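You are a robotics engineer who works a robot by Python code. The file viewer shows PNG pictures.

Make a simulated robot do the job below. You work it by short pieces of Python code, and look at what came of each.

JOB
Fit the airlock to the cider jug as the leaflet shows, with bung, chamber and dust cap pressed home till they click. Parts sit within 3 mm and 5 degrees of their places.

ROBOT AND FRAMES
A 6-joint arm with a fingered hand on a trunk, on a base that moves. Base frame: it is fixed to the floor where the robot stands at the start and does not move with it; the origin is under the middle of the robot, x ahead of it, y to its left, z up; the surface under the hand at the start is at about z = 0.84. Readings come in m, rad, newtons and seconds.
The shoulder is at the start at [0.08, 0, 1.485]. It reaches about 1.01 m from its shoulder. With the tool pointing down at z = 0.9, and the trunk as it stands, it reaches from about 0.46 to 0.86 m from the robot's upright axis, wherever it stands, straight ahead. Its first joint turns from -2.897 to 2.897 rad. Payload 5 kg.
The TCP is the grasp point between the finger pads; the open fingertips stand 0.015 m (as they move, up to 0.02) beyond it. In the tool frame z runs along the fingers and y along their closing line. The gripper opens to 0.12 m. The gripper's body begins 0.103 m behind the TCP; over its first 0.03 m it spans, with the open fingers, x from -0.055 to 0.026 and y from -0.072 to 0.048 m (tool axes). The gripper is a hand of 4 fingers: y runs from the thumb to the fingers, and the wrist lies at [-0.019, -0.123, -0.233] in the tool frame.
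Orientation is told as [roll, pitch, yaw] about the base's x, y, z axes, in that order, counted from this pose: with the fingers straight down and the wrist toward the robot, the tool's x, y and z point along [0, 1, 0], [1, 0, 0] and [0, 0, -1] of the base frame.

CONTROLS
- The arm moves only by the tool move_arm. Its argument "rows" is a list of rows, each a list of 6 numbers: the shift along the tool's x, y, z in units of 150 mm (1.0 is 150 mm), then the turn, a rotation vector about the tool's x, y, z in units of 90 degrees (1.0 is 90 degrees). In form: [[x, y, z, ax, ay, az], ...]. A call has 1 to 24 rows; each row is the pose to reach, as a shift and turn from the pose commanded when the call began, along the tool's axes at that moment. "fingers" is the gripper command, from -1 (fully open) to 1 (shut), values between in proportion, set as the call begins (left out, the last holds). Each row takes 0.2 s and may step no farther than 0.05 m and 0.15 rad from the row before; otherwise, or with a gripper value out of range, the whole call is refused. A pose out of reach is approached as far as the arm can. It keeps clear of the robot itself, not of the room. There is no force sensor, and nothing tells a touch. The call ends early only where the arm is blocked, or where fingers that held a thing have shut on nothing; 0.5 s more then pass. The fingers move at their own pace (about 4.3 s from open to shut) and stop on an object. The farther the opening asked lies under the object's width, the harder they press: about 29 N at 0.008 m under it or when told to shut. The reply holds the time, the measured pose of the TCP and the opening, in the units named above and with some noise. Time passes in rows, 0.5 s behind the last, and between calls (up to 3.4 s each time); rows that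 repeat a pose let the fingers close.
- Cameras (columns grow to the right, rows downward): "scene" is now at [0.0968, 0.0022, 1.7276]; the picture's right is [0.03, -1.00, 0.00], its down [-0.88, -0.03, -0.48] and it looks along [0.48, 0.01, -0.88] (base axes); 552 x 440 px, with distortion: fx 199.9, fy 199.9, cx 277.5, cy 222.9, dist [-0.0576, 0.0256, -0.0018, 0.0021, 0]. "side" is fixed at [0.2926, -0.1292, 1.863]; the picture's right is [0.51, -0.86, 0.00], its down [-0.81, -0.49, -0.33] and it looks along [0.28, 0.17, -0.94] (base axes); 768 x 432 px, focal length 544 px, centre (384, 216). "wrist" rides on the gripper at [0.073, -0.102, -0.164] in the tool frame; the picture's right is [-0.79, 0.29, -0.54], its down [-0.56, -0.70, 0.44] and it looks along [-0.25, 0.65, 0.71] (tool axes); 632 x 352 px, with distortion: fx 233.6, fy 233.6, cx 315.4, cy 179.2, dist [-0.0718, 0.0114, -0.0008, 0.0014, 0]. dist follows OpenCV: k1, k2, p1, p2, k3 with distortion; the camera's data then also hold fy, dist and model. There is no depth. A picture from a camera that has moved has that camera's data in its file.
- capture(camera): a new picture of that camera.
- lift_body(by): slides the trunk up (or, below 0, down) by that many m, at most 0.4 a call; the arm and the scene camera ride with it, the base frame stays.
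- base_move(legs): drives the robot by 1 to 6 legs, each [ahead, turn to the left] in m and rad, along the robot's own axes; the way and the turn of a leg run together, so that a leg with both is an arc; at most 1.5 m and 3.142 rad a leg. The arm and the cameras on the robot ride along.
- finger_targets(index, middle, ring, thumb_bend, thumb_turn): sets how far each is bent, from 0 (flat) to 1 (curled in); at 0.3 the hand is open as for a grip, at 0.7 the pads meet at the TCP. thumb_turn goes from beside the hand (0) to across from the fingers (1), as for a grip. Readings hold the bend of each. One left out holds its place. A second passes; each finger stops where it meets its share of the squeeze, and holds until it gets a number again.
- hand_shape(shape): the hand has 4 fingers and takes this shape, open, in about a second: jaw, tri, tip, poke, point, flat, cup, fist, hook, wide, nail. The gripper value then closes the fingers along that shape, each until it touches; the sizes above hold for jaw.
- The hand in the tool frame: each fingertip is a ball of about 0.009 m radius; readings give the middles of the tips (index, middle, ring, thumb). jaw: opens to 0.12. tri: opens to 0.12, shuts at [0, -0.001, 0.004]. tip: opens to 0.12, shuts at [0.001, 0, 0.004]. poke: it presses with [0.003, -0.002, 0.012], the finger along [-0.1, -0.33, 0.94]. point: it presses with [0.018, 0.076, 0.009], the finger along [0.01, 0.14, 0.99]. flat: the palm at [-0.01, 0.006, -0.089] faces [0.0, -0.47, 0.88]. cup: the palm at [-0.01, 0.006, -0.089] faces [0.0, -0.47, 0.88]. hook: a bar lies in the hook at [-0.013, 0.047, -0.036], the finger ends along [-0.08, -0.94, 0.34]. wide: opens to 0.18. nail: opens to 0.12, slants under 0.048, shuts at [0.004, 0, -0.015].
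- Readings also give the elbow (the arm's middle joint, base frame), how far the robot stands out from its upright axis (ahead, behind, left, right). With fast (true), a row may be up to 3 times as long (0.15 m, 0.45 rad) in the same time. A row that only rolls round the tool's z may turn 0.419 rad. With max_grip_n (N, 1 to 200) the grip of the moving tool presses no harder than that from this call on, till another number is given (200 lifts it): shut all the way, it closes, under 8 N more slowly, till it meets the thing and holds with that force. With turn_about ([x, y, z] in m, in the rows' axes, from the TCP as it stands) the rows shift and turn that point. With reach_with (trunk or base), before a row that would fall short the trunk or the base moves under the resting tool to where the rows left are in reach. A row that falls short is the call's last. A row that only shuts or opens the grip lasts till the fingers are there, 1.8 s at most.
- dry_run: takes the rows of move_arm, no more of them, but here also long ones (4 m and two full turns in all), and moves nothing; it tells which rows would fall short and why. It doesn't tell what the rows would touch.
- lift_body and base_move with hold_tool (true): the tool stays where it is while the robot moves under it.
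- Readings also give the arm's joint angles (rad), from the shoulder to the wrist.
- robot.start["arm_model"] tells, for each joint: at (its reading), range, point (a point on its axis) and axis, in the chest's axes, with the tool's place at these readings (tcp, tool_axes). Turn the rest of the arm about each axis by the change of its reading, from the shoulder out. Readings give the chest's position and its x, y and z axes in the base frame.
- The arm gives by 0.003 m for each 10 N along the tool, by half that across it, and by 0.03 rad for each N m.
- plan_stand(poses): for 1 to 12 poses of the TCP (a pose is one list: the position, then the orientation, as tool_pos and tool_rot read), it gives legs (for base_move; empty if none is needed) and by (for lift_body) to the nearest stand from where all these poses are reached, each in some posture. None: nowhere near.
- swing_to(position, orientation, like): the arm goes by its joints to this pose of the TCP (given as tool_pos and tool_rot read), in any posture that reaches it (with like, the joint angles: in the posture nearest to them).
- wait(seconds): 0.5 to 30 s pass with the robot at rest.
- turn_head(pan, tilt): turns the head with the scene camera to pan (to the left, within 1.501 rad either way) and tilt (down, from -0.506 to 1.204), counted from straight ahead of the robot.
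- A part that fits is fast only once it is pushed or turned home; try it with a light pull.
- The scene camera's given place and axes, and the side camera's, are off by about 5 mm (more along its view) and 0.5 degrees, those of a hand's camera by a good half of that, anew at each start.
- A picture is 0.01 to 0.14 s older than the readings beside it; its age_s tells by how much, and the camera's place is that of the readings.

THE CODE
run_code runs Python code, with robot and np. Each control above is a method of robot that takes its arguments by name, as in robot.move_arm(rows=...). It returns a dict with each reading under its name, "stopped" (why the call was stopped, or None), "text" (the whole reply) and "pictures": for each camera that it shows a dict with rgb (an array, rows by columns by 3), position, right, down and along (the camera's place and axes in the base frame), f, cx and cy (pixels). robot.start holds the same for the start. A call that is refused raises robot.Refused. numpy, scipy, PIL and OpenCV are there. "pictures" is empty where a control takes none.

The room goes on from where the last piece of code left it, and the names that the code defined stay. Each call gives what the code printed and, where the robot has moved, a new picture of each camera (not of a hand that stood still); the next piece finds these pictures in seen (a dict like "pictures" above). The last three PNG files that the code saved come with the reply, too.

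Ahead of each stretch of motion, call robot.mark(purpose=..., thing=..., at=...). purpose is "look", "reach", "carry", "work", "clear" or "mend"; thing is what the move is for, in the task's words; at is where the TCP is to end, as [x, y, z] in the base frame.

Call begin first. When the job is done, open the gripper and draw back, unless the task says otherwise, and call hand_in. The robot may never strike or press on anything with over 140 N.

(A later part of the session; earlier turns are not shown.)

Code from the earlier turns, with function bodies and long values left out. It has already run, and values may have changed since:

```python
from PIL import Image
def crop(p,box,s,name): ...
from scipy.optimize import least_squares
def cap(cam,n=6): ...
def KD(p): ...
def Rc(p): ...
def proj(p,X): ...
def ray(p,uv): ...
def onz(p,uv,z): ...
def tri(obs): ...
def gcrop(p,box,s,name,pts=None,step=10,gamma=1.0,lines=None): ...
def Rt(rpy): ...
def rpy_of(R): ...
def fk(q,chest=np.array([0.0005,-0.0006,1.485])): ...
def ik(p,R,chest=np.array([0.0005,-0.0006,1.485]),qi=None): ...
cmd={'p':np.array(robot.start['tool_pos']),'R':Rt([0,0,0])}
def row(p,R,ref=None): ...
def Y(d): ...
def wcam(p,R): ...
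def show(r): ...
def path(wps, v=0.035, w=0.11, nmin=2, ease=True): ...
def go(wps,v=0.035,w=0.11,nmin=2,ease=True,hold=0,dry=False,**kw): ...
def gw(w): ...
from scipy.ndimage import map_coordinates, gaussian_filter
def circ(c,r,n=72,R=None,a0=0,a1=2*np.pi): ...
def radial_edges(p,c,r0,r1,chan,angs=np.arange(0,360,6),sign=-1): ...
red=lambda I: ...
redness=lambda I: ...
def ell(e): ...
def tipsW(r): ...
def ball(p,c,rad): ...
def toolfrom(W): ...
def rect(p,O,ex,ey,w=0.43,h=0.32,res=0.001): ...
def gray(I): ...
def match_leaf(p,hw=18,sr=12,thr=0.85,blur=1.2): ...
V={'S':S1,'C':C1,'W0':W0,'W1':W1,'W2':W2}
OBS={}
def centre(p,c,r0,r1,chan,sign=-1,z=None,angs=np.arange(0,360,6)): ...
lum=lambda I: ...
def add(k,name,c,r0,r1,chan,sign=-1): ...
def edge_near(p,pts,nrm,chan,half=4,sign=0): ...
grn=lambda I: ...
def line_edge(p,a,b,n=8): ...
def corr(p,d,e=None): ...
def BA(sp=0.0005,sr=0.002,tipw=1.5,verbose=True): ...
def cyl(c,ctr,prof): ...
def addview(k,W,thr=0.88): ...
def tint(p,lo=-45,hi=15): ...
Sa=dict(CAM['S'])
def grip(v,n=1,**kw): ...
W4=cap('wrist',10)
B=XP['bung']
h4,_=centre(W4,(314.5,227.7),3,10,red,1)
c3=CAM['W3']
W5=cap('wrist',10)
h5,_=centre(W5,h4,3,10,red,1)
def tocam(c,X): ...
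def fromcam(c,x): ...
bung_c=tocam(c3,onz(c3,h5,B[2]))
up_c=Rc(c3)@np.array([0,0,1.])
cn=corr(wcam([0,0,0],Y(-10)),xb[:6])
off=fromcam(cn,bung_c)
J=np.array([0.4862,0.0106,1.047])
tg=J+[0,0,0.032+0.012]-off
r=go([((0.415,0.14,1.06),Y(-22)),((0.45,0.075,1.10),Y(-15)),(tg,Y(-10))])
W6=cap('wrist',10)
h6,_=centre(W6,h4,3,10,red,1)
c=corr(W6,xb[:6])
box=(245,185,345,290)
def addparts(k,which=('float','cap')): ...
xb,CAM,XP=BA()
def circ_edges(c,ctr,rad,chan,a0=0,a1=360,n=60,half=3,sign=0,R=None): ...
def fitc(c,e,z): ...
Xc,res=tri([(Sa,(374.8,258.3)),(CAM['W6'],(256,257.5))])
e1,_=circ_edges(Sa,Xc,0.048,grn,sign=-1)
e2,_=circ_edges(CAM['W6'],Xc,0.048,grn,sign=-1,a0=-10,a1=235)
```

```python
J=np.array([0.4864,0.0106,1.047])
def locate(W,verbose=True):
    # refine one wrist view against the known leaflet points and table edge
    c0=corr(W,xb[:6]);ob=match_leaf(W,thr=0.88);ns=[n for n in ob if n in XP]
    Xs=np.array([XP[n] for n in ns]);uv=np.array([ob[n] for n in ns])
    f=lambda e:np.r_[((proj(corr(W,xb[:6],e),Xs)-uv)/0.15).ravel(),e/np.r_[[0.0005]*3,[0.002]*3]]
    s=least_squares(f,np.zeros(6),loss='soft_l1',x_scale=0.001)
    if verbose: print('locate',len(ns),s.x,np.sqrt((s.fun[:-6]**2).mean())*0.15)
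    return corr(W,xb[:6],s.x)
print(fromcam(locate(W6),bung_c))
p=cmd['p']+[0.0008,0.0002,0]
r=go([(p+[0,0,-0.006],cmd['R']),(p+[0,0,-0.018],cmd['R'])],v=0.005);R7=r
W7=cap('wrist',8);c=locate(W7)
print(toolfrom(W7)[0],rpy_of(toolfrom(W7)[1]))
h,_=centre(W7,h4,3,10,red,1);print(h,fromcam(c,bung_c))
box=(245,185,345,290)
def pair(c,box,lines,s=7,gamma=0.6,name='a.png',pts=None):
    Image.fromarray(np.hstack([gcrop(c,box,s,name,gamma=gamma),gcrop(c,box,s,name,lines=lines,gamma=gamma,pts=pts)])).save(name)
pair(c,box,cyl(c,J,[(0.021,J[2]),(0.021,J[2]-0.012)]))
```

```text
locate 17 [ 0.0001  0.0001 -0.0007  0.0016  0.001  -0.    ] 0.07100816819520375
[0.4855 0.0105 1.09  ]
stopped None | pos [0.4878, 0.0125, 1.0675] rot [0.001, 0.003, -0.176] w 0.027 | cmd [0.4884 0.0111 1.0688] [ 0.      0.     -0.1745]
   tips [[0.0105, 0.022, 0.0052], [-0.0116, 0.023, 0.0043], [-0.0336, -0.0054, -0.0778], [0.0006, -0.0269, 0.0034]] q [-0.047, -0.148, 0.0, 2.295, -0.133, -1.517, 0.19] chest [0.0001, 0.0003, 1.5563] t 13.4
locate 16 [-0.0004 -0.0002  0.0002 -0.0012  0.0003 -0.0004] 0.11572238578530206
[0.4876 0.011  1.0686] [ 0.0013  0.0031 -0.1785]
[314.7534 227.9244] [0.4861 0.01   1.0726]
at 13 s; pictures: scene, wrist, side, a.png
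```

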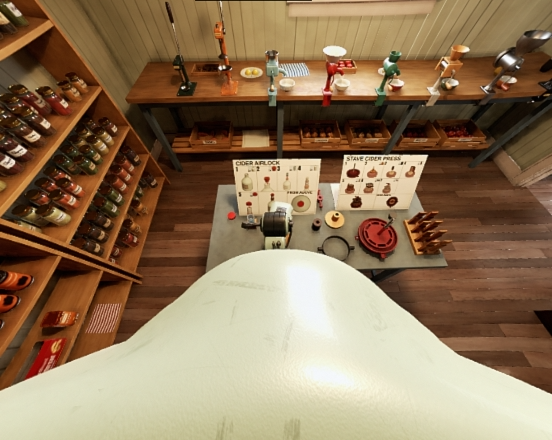

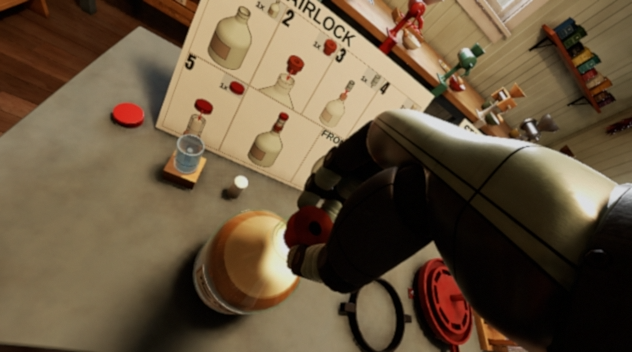

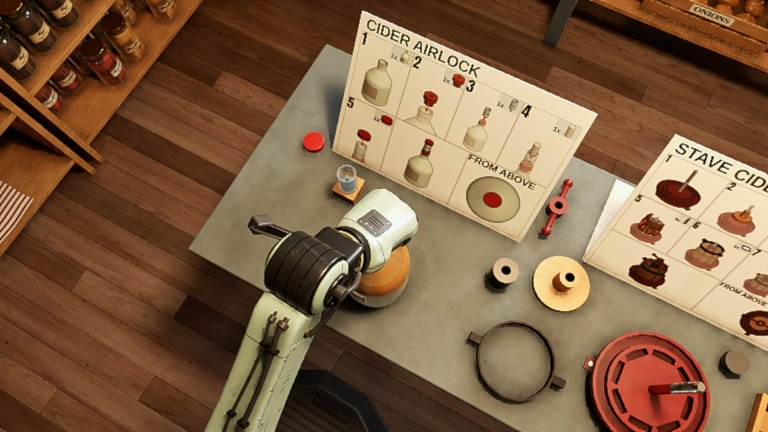

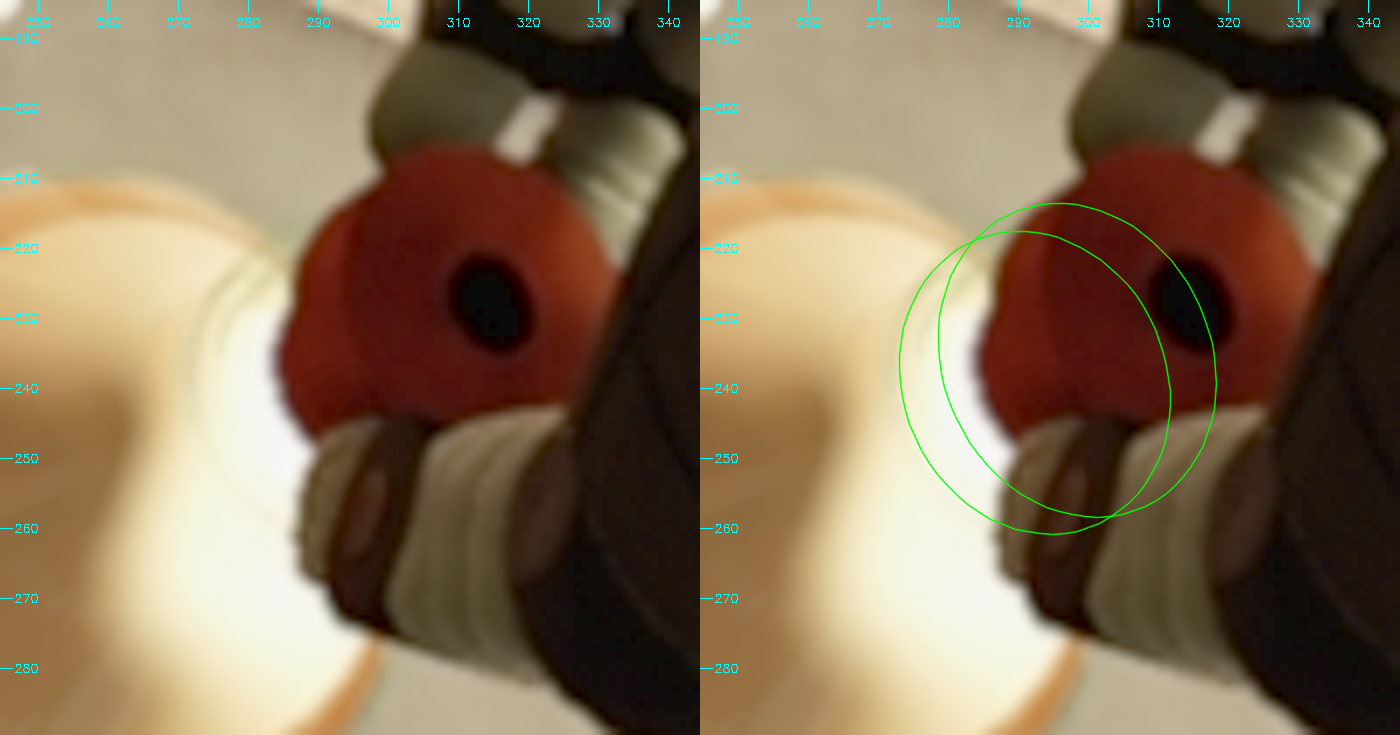

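```python
def chk(part_c,h0=None,box=(245,185,345,290),lines=None,hole=True):
    W=cap('wrist',8);c=locate(W);a,Bm=toolfrom(W)
    print('settled',a,rpy_of(Bm),'minus cmd',(a-cmd['p'])*1000)
    if hole: print('hole',centre(W,h0,3,10,red,1)[0])
    print('part if unslipped',fromcam(c,part_c))
    pair(c,box,lines(c) if lines else None);return W,c
robot.mark(purpose='work',thing='bung',at=[0.4886,0.0113,1.052])
p=cmd['p']+[0.0002,0.0003,0]
r=go([(p+[0,0,-0.016],cmd['R'])],v=0.004)
jl=lambda c:cyl(c,J,[(0.021,J[2]),(0.021,J[2]-0.012)])
W8,c8=chk(bung_c,h4,lines=jl)
```

```text
stopped None | pos [0.488, 0.0132, 1.0562] rot [0.002, 0.0, -0.179] w 0.027 | cmd [0.4886 0.0114 1.0528] [ 0.      0.     -0.1745]
   tips [[0.0106, 0.0215, 0.0047], [-0.0118, 0.0236, 0.0039], [-0.0336, -0.0054, -0.0778], [0.0002, -0.0283, 0.003]] q [-0.051, -0.164, 0.0, 2.267, -0.136, -1.47, 0.197] chest [-0.0002, -0.001, 1.5566] t 15.0
locate 15 [ 0.0004 -0.0008  0.0004 -0.0002 -0.0014 -0.0032] 0.10952824621601367
settled [0.4867 0.0129 1.0552] [-0.0004 -0.0029 -0.1775] minus cmd [-1.8895  1.5251  2.4412]
hole [314.833 228.181]
part if unslipped [0.486  0.0112 1.0594]
at 15 s; pictures: scene, wrist, side, a.png
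```

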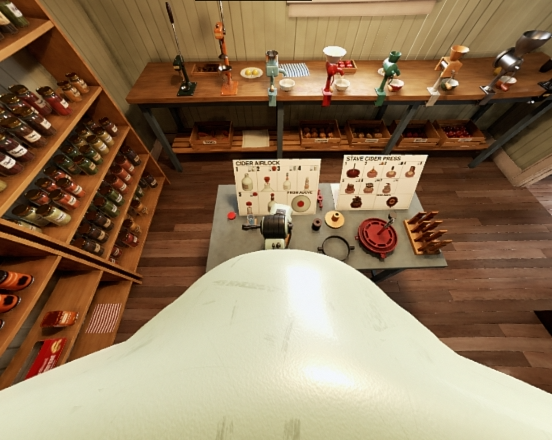

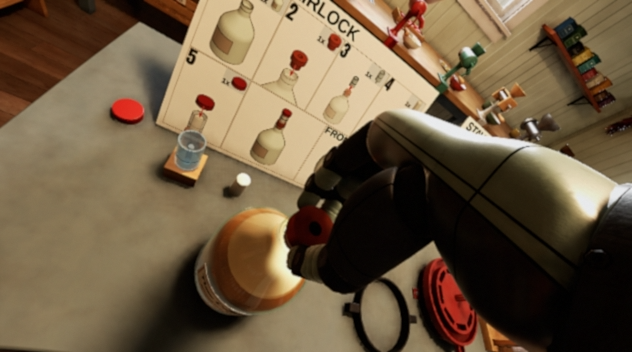

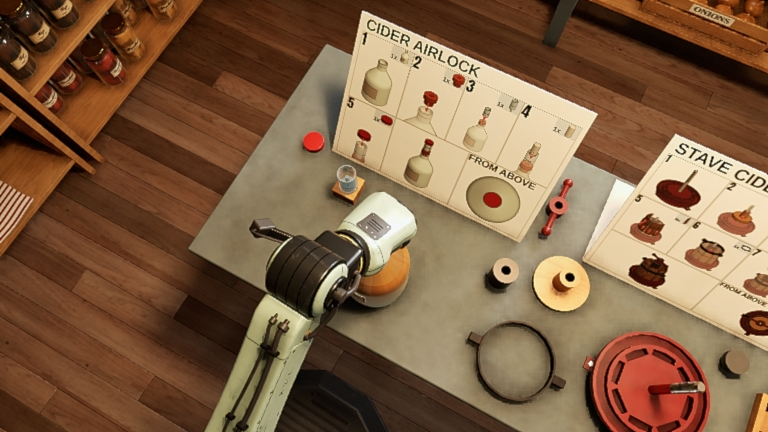

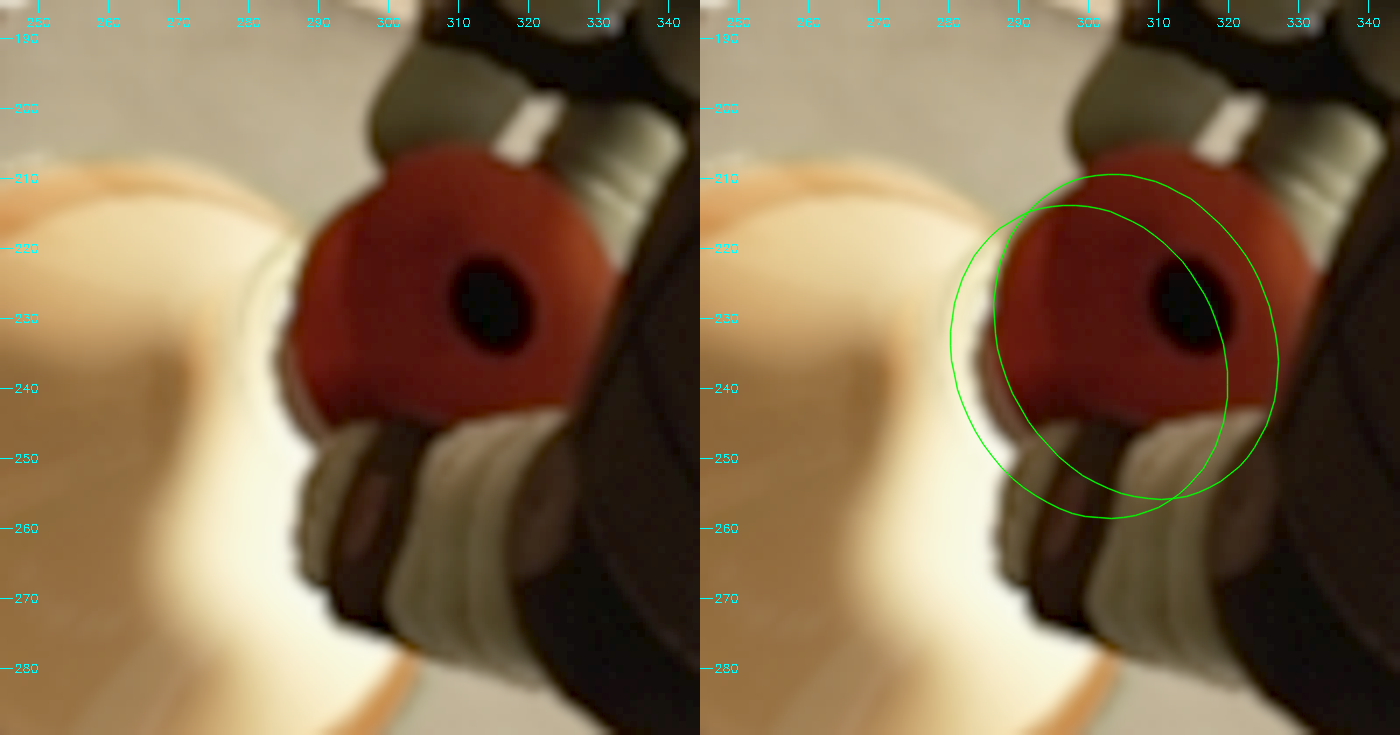

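```python
r=go([(cmd['p']+[0,0,-0.005],cmd['R'])],v=0.003)
W9,c9=chk(bung_c,h4,lines=jl)
```

```text
stopped None | pos [0.4881, 0.0121, 1.0551] rot [0.003, -0.008, -0.176] w 0.0274 | cmd [0.4886 0.0114 1.0478] [ 0.      0.     -0.1745]
   tips [[0.0121, 0.0212, 0.0052], [-0.0118, 0.0236, 0.0039], [-0.0336, -0.0054, -0.0778], [0.0002, -0.0283, 0.003]] q [-0.049, -0.166, 0.0, 2.265, -0.134, -1.461, 0.197] chest [-0.0026, -0.0006, 1.5575] t 15.8
locate 15 [ 0.0007 -0.0002 -0.0004 -0.0001  0.0011 -0.0004] 0.10241702523669936
settled [0.4869 0.0112 1.0567] [ 0.0017 -0.0054 -0.1785] minus cmd [-1.7153 -0.2058  8.9461]
hole [314.6536 228.0026]
part if unslipped [0.4863 0.0102 1.06  ]
at 16 s; pictures: scene, wrist, side, a.png
```

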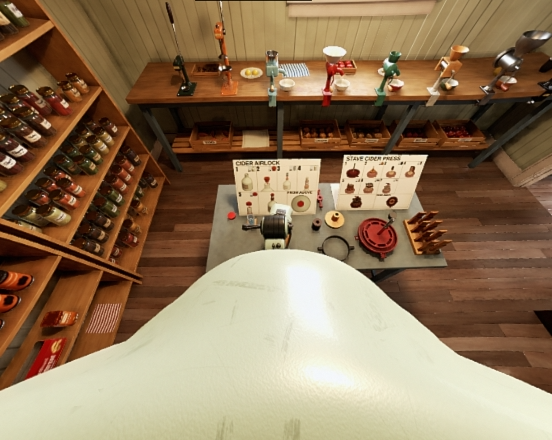

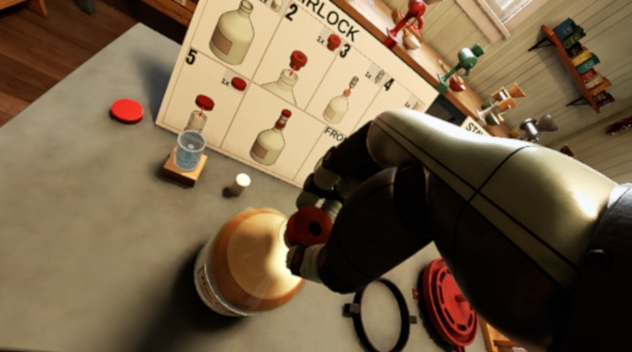

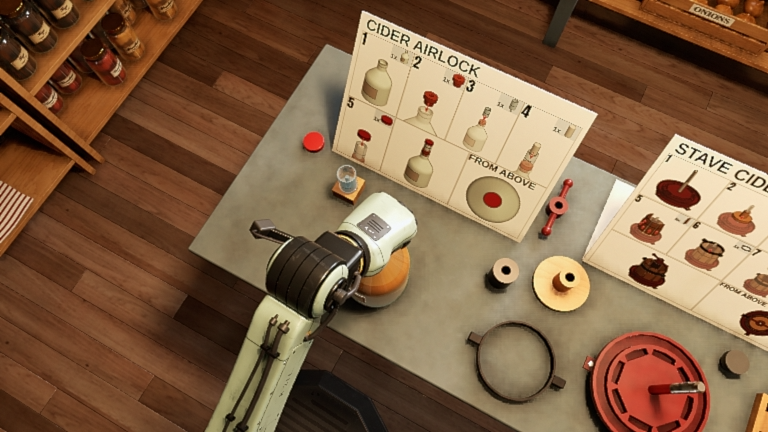

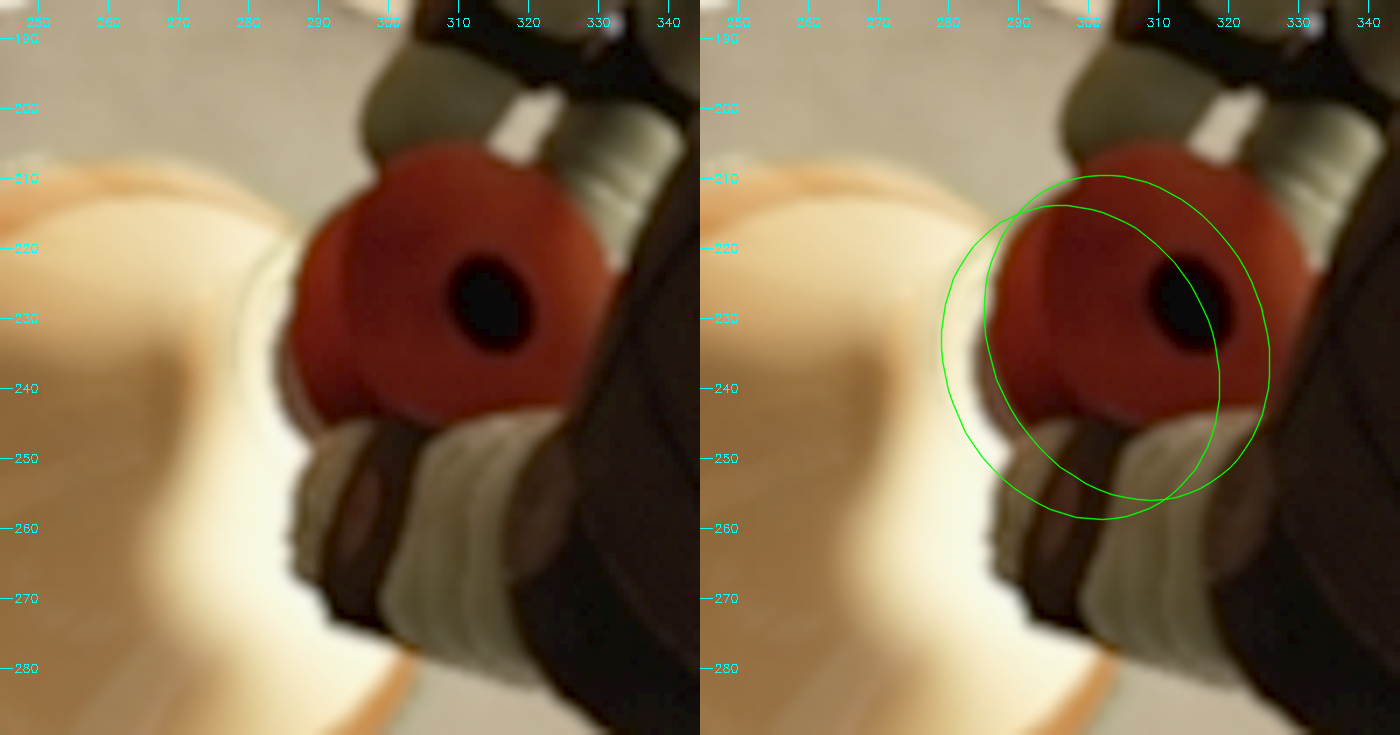

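```python
robot.mark(purpose='work',thing='bung',at=[0.4886,0.0114,1.0595])
r=go([(np.r_[cmd['p'][:2],1.0595],cmd['R'])],v=0.004)
W10,c10=chk(bung_c,h4,lines=jl)
box=(265,200,325,265)
Image.fromarray(np.hstack([gcrop(W,box,8,'b.png',gamma=1.5) for W in(W8,W9,W10)])).save('b.png')
```

```text
stopped None | pos [0.4884, 0.0113, 1.0559] rot [0.003, 0.0, -0.177] w 0.0268 | cmd [0.4886 0.0114 1.0595] [ 0.      0.     -0.1745]
   tips [[0.0113, 0.0211, 0.005], [-0.0109, 0.0232, 0.0035], [-0.0336, -0.0054, -0.0778], [0.0014, -0.0281, 0.0048]] q [-0.045, -0.162, 0.0, 2.272, -0.131, -1.478, 0.194] chest [0.0006, 0.0003, 1.5572] t 17.1
locate 15 [-0.0005 -0.0002  0.0021 -0.0009 -0.0002 -0.0006] 0.10027417405197085
settled [0.4879 0.0109 1.0545] [ 0.0004  0.0029 -0.1789] minus cmd [-0.7217 -0.506  -5.0147]
hole [313.2638 228.0539]
part if unslipped [0.4864 0.0098 1.0604]
at 17 s; pictures: scene, wrist, side, a.png, b.png
```

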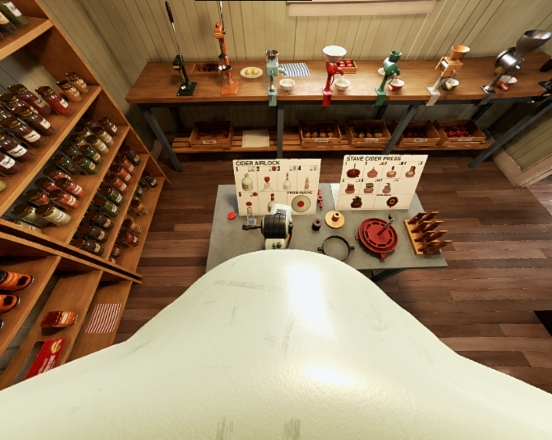

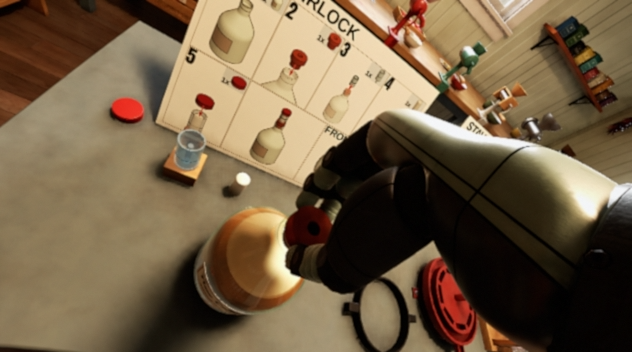

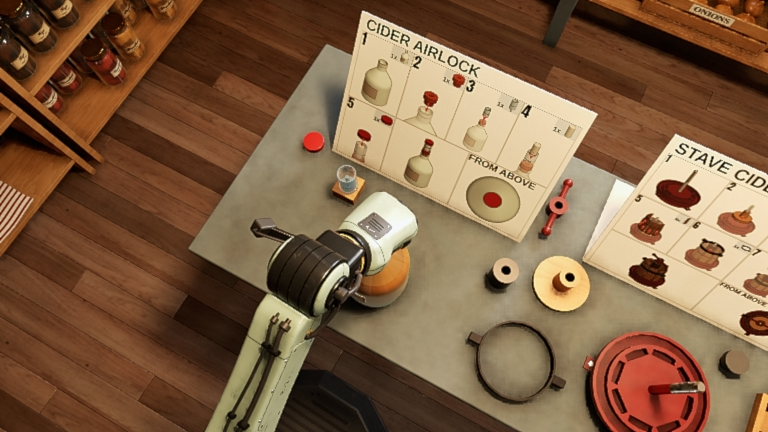

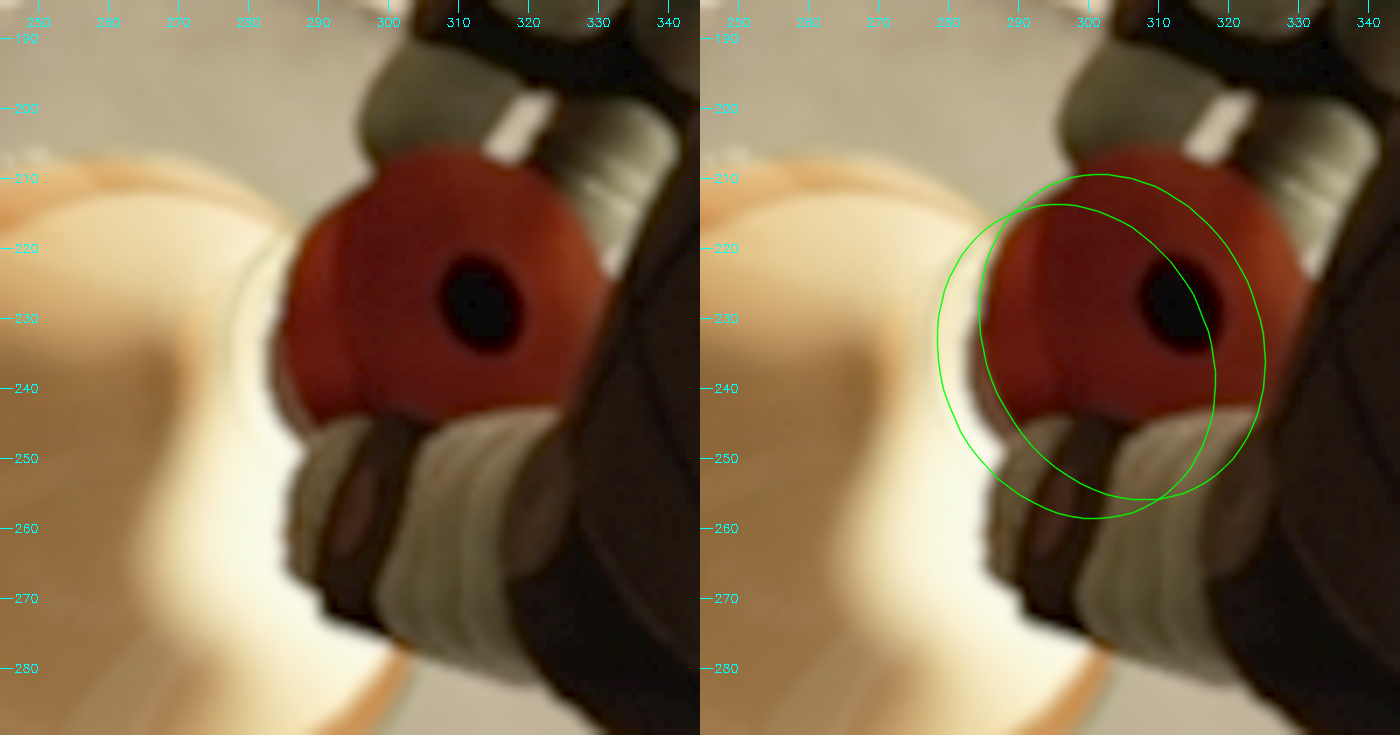

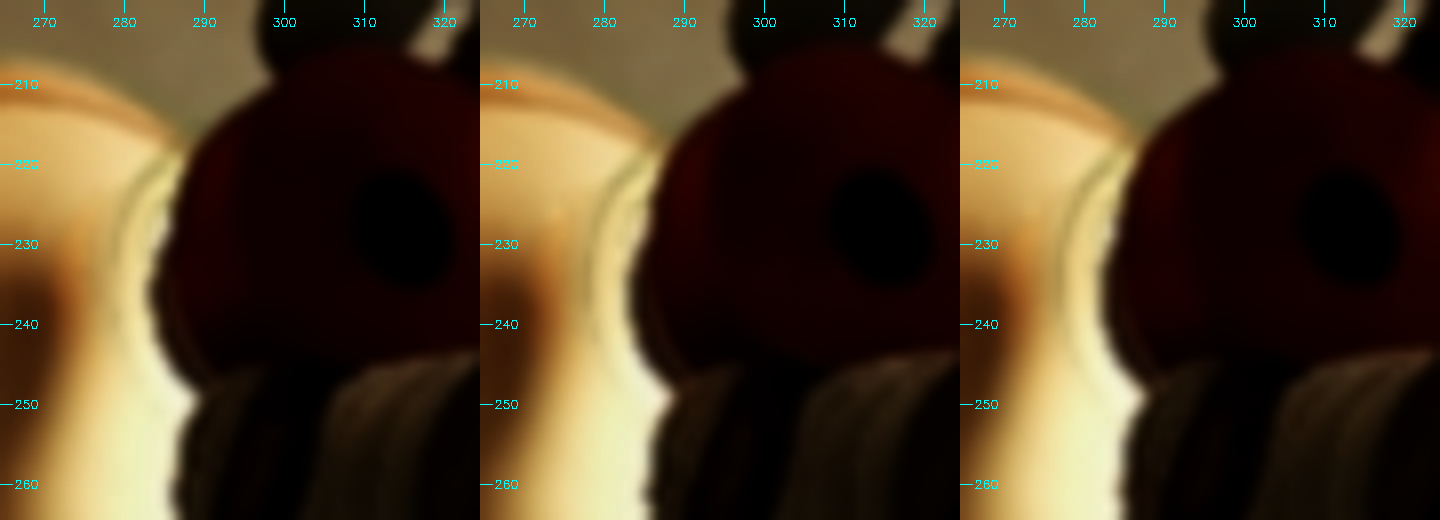

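```python
robot.mark(purpose='clear',thing='bung',at=[0.49,0.013,1.095])
r=grip(gw(0.062))
W11=cap('wrist',10)
Ch=XP['cham']
robot.mark(purpose='reach',thing='chamber',at=[0.606,0.148,0.912])
wps=[((0.492,0.015,1.095),Y(-10)),((0.545,0.085,1.09),Y(-18)),((0.60,0.143,1.01),Y(-25)),((Ch[0]+0.001,Ch[1],0.96),Y(-25))]
r=go(wps);R12=r
W12=cap('wrist',8);S12=cap('side',10);C12=cap('scene')
c=locate(W12);print(toolfrom(W12)[0])
pair(c,(240,170,350,300),cyl(c,Ch,[(0.0175,Ch[2]),(0.0175,0.873)]),s=6.5,gamma=0.7)
gcrop(S12,(335,215,415,312),10,'b.png')
gcrop(W11,(260,170,360,290),8,'c.png',gamma=0.6)
```

```text
stopped None | pos [0.4886, 0.0104, 1.0584] rot [0.003, 0.0, -0.178] w 0.0615 | cmd [0.4886 0.0114 1.0595] [ 0.      0.     -0.1745]
   tips [[0.0114, 0.0401, 0.0052], [-0.0112, 0.0393, 0.0055], [-0.0326, -0.0072, -0.0664], [-0.0002, -0.0419, 0.0032]] q [-0.047, -0.157, 0.0, 2.276, -0.133, -1.487, 0.192] chest [0.0004, -0.0005, 1.5563] t 18.6
stopped None | pos [0.6063, 0.1477, 0.9595] rot [0.0, 0.003, -0.433] w 0.0615 | cmd [0.6066 0.1484 0.96  ] [ 0.      0.     -0.4363]
   tips [[0.0114, 0.0401, 0.0052], [-0.0112, 0.0393, 0.0055], [-0.0326, -0.0072, -0.0664], [-0.0002, -0.0419, 0.0032]] q [-0.421, 0.166, 0.0, 1.611, -0.482, -1.347, 0.859] chest [0.0004, -0.0005, 1.5563] t 21.3
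locate 7 [ 0.001  -0.0013 -0.0002  0.002   0.0015  0.0006] 0.21078487362609116
[0.605  0.1488 0.96  ]
at 21 s; pictures: scene, wrist, side, a.png, b.png, c.png
```

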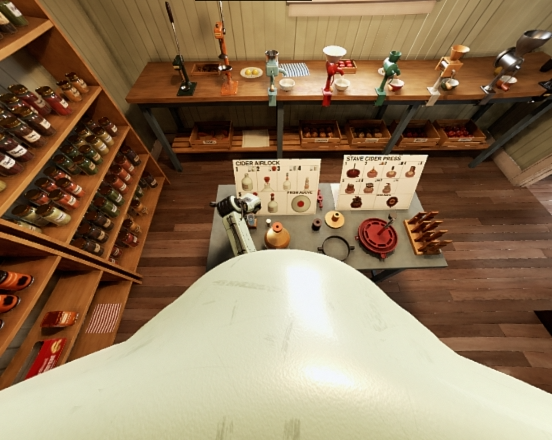

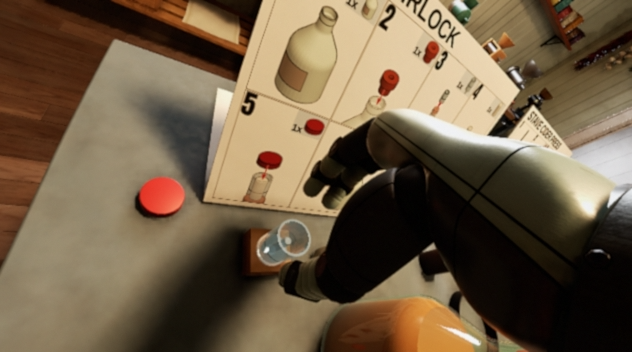

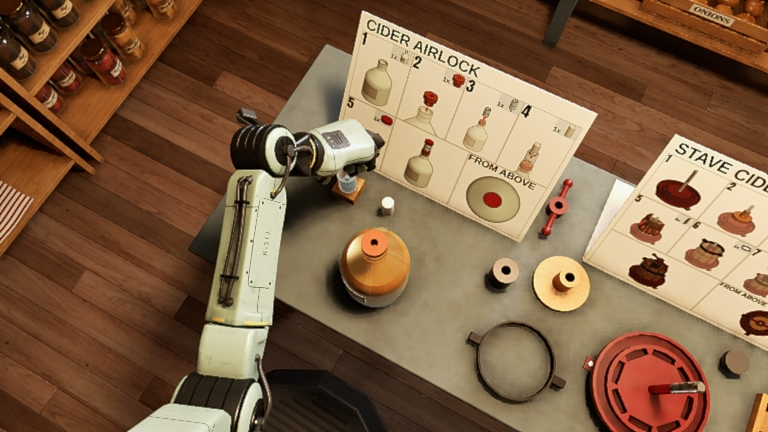

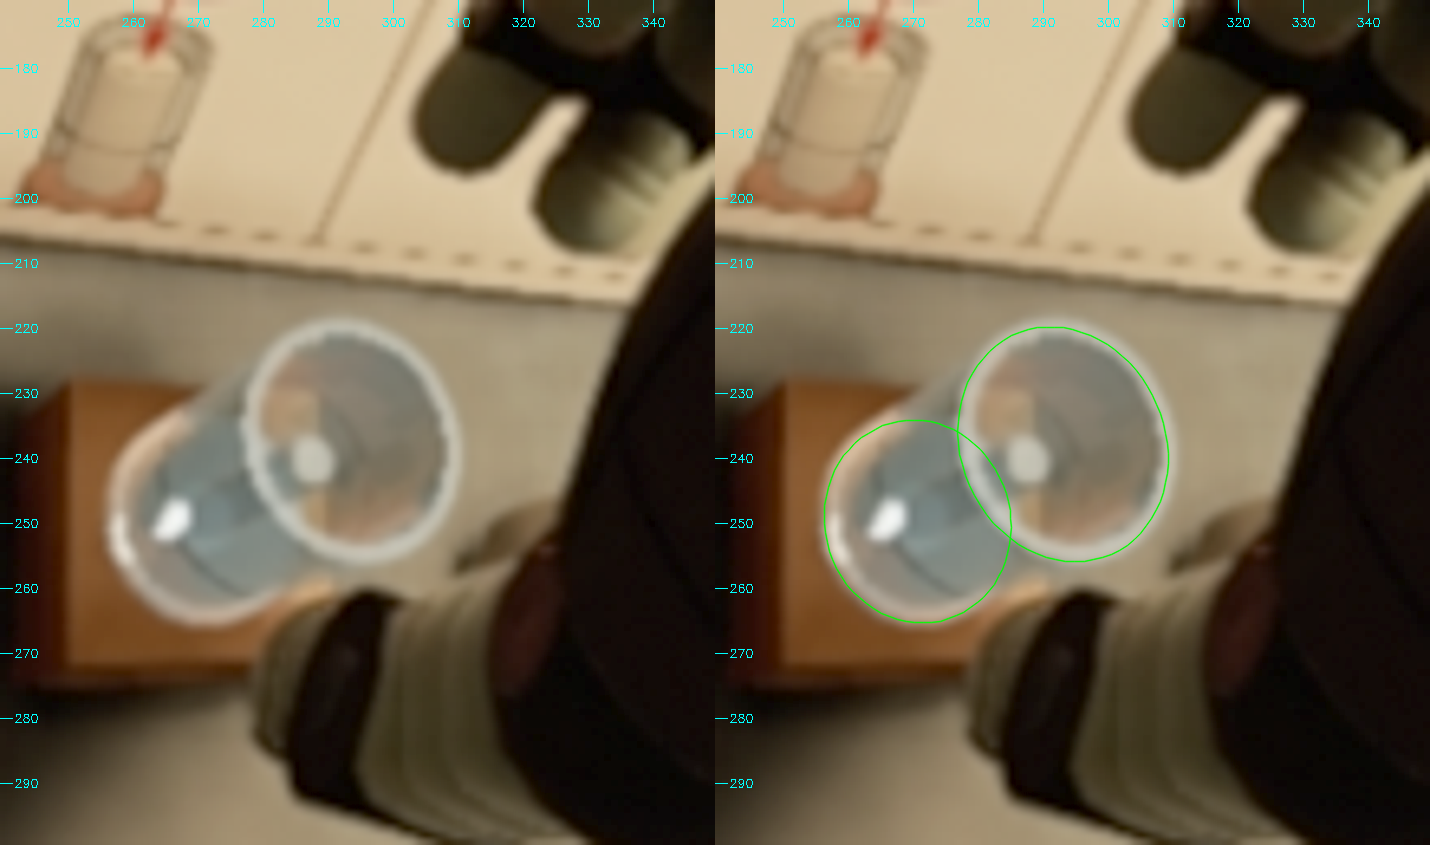

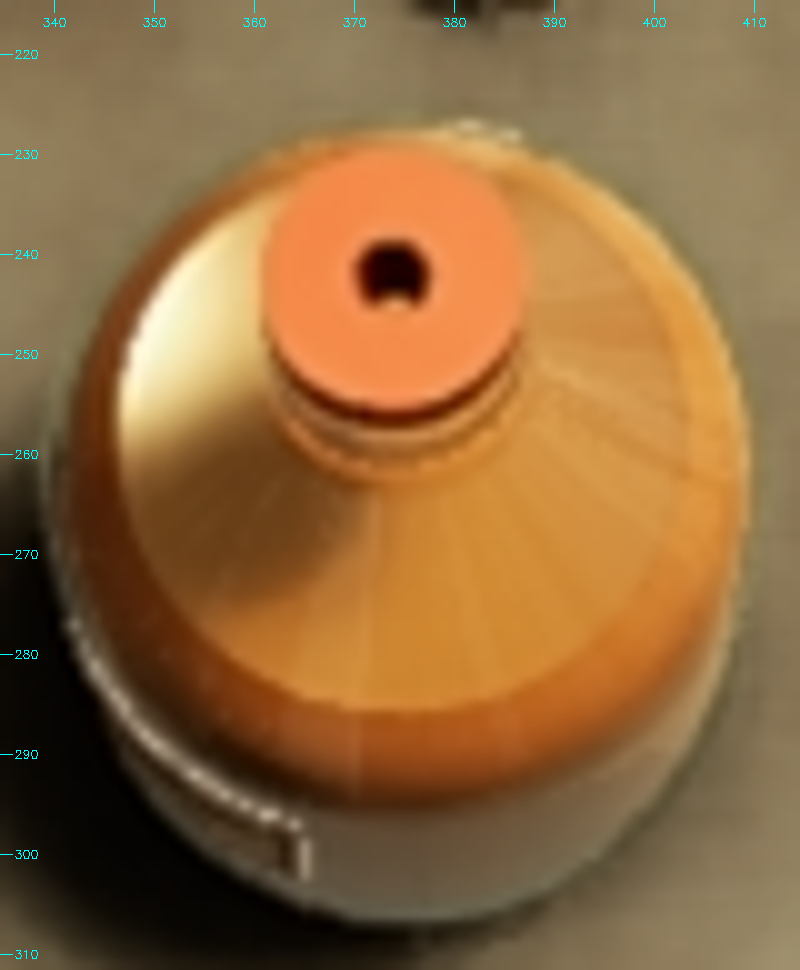

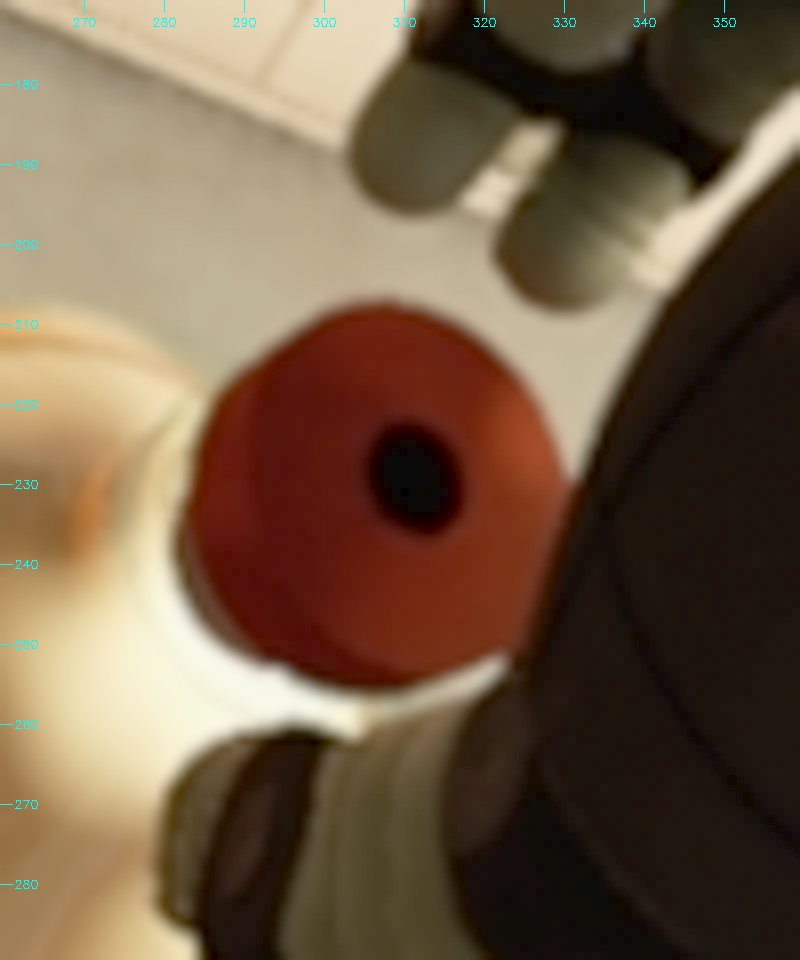

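```python
addview('W11',W11);addview('W12',W12,0.85);addparts('W11');addparts('W12',('cap',))
add('W11','hole',(311.3,229.2),3,10,red,1)
e,_=circ_edges(corr(S12,xb[6:12]),[0.4864,0.0104,1.06],0.0205,lambda I:I[...,0]-0.8*I[...,1],sign=-1,half=2.5);print(ell(e))
eh=radial_edges(S12,(373.9,242.3),1.5,6,red,angs=np.arange(150,391,8),sign=1)
s=least_squares(lambda x:np.hypot(eh[:,0]-x[0],(eh[:,1]-x[1])/0.96)-x[2],[374,242,3.5]);print(s.x)
OBS['S']['hole']=s.x[:2]*0.5+np.array(ell(e)[0])*0.5
def ridge(c,ctr,rad,a0=0,a1=360,n=48,half=2.5,R=None,sign=1,chan=lum):
    Pn=circ(ctr,rad,n,R=R,a0=np.radians(a0),a1=np.radians(a1));uv=proj(c,Pn);t=np.gradient(uv,axis=0);t/=np.linalg.norm(t,axis=1)[:,None]
    nr=np.c_[-t[:,1],t[:,0]];I=chan(c['rgbf']);rr=np.arange(-half-3,half+3.01,0.1);out=[]
    for a,b in zip(uv,nr):
        g=-sign*gaussian_filter(map_coordinates(I,[a[1]+rr*b[1],a[0]+rr*b[0]],order=3).astype(float),8,order=2,mode='nearest');g[np.abs(rr)>half]=-1e9
        out.append(a+b*rr[np.argmax(g)])
    return np.array(out)
c=locate(W12);er=ridge(c,Ch,0.0168);x,m=fitc(c,er,Ch[2]);print(x,m);OBS['W12']['cham']=proj(c,[x[0],x[1],Ch[2]])[0]
OBS['W12']['bNL']=np.array([249.8,272.0]);OBS['W12']['bFL']=np.array([250.0,227.8])
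xb,CAM,XP=BA(sp=0.0008)
for k in('W11','W12'):
    c=CAM[k];print(k,fromcam(c,bung_c),{n:(proj(c,XP[n])[0]-OBS[k][n]).round(2) for n in OBS[k] if n in XP})
```

```text
W11 14 {'left': 8}
W12 7 {'left': 7}
W11 float [242.1725 179.5515]
W11 cap [127.299  109.0802]
W12 cap [161.7827 194.8593]
W11 hole [311.4199 229.425 ]
((373.8349304199219, 241.9594268798828), (26.310527801513672, 27.20581817626953), 4.4022111892700195)
[373.7956 242.0813   3.5038]
locate 7 [ 0.001  -0.0013 -0.0002  0.002   0.0015  0.0006] 0.21078487362609116
[0.6062 0.1477 0.0169] 6.595510897800146e-05
{'S': 0.53, 'C': 0.43, 'W0': 0.92, 'W1': 0.48, 'W2': 1.06, 'W3': 1.36, 'W5': 0.34, 'W6': 0.53, 'W11': 0.43, 'W12': 0.85, 'plane': 0.18, 'lines': 0.55, 'tab': 0.47, 'tips': 0.52, 'prior': 0.55}
wrist [ 0.0034  0.0012  0.0021  0.0034  0.0011 -0.0001] [0.0009 0.0008 0.0021 0.0019 0.0022 0.0021]
side [-0.0027 -0.0009  0.0015 -0.0012  0.0035 -0.0008]
scene [ 0.0016  0.0002  0.0059 -0.0026 -0.0045 -0.0008]
{'W0': array([-0.0001,  0.0001,  0.0004,  0.0005, -0.0003,  0.0009]), 'W1': array([-0.0008,  0.0003,  0.0006, -0.0004, -0.0012, -0.0006]), 'W2': array([-0.0009,  0.0004,  0.0001, -0.0017,  0.0006, -0.0004]), 'W3': array([ 0.0001,  0.0002,  0.0009, -0.0003, -0.0007, -0.0007]), 'W5': array([ 0.    , -0.0004, -0.0008, -0.0004,  0.0002, -0.0008]), 'W6': array([ 0.    ,  0.    , -0.0009,  0.0018,  0.0008,  0.0006]), 'W11': array([ 0.0009,  0.0002, -0.    , -0.0008,  0.0004,  0.0015]), 'W12': array([ 0.0008, -0.0009, -0.0004,  0.0016,  0.0011, -0.0006])}
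table [ 0.8417  0.3673  0.0503  0.3582 -0.0503] 0.0019914130018884846
tips [-0.5141  1.4156 -0.5201  0.5236  0.6912 -0.465   0.5367 -1.0521]
bFL [0.6288 0.1742 0.8714] [0.0015 0.0013 0.002 ]
bNL [0.5806 0.1718 0.8717] [0.0014 0.0013 0.0019]
bNR [0.5837 0.1229 0.8717] [0.0015 0.0014 0.0019]
bNRb [0.5842 0.1243 0.842 ] [0.0015 0.0014 0.002 ]
bung [0.4025 0.1595 0.8738] [0.0012 0.0013 0.0018]
cap [0.6575 0.268  0.855 ] [0.0015 0.0013 0.002 ]
cham [0.6055 0.1488 0.9277] [0.0014 0.0013 0.0018]
float [0.6086 0.0602 0.8887] [0.0014 0.0013 0.0018]
hole [0.4855 0.0113 1.0616] [0.0014 0.0013 0.002 ]
lBL [0.6617 0.2261 0.8468] [0.0015 0.0013 0.002 ]
W11 [0.4869 0.0097 1.0639] {'L3': array([ 0.02, -0.11]), 'L6': array([-0.03, -0.01]), 'L7': array([-0.05,  0.  ]), 'L10': array([0.07, 0.15]), 'L11': array([-0.04,  0.04]), 'L12': array([-0.02,  0.03]), 'L13': array([ 0.02, -0.03]), 'L14': array([0.04, 0.06]), 'L17': array([ 0.06, -0.05]), 'L18': array([-0.01, -0.02]), 'L19': array([-0.04, -0.06]), 'L20': array([-0.07,  0.17]), 'L21': array([ 0.01, -0.04]), 'L22': array([-0.  ,  0.05]), 'float': array([ 0.04, -0.18]), 'cap': array([-0.03,  0.14]), 'hole': array([-0.  , -0.08])}
W12 [0.6045 0.1479 0.9633] {'L10': array([ 0.07, -0.13]), 'L11': array([ 0.03, -0.17]), 'L13': array([-0.21,  0.35]), 'L17': array([-0.09,  0.02]), 'L18': array([ 0.  , -0.06]), 'L19': array([0.02, 0.03]), 'L20': array([0.12, 0.1 ]), 'cap': array([0.22, 0.04]), 'cham': array([-0.32,  0.35]), 'bNL': array([ 0.18, -0.03]), 'bFL': array([ 0.14, -0.47])}
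at 21 s; pictures: none, as the robot has not moved
```

```python
p=cmd['p']+[0.0012,0.0006,0]
r=go([(np.r_[p[:2],0.911],Y(-25))],v=0.015);R13=r
W13=cap('wrist',8);S13=cap('side',8);c13=c=locate(W13);Ch=XP['cham']
print(fromcam(c,bung_c))
er=ridge(c,Ch,0.0168,a0=-20,a1=200);print(fitc(c,er,Ch[2]))
pair(c,(260,170,360,290),cyl(c,Ch,[(0.0175,Ch[2]),(0.0175,0.873)]),s=7,gamma=0.7,pts=er)
```

```text
stopped None | pos [0.608, 0.1474, 0.9115] rot [0.0, 0.002, -0.433] w 0.0615 | cmd [0.6078 0.149  0.911 ] [ 0.      0.     -0.4363]
   tips [[0.0114, 0.0401, 0.0052], [-0.0112, 0.0393, 0.0055], [-0.0326, -0.0072, -0.0664], [-0.0002, -0.0419, 0.0032]] q [-0.421, 0.168, 0.0, 1.466, -0.501, -1.22, 0.929] chest [0.0004, -0.0004, 1.5563] t 22.7
locate 6 [ 0.0009 -0.0006 -0.0014  0.0017  0.     -0.    ] 0.1915991065948221
[0.6059 0.1488 0.9149]
(array([0.6059, 0.1481, 0.0171]), np.float64(8.92383376590658e-05))
at 23 s; pictures: scene, wrist, side, a.png
```

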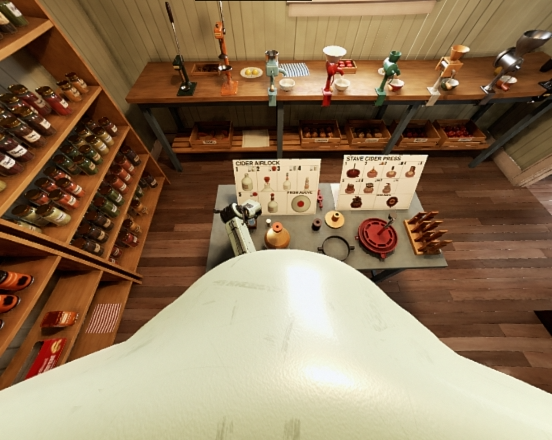

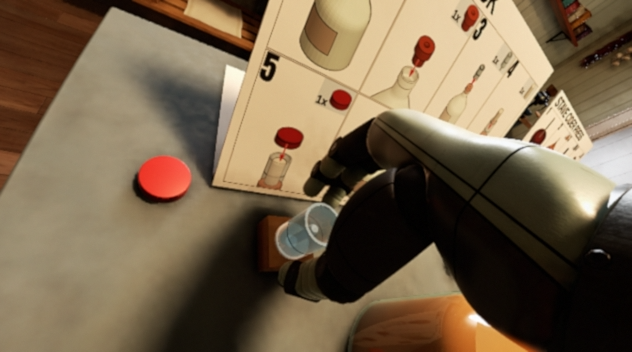

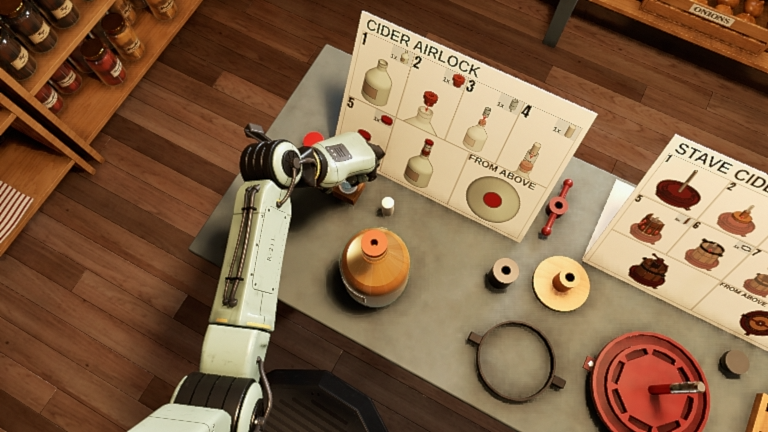

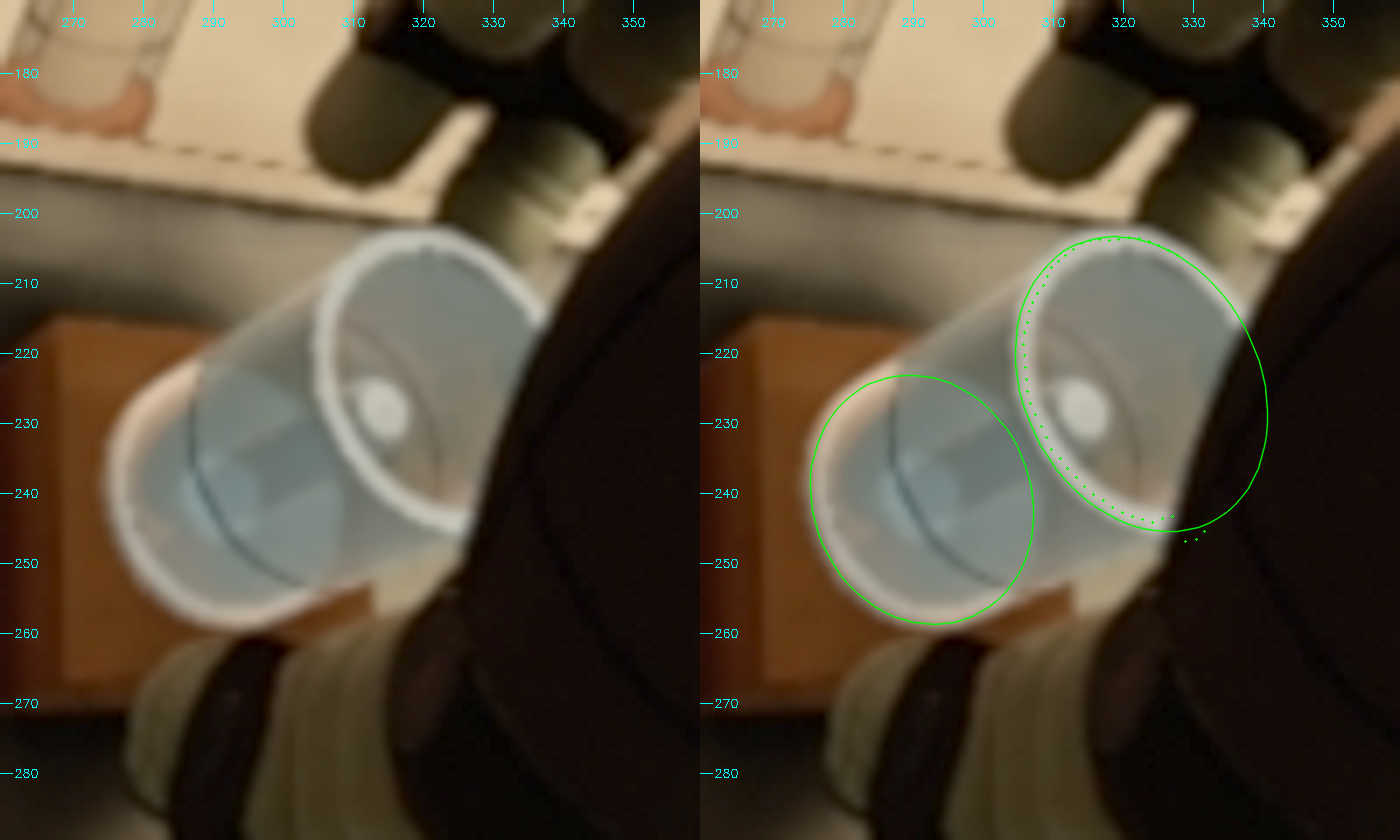

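```python
r=grip(1.0);R14=r
W14=cap('wrist',10);c14=c=locate(W14)
pair(c,(260,170,360,290),cyl(c13,[0.6059,0.1481],[(0.017,Ch[2]),(0.018,0.872)]),s=7,gamma=0.7)
```

```text
stopped None | pos [0.6081, 0.1474, 0.9112] rot [0.002, 0.002, -0.433] w 0.0254 | cmd [0.6078 0.149  0.911 ] [ 0.      0.     -0.4363]
   tips [[0.0108, 0.0183, 0.0046], [-0.012, 0.0221, 0.0054], [-0.0327, -0.0081, -0.0709], [0.0, -0.0256, 0.0027]] q [-0.421, 0.168, 0.0, 1.464, -0.501, -1.218, 0.929] chest [0.0003, -0.0004, 1.5563] t 24.8
locate 6 [ 0.0009 -0.0005 -0.0015  0.0011  0.0004  0.    ] 0.10260168996914938
at 25 s; pictures: scene, wrist, side, a.png
```

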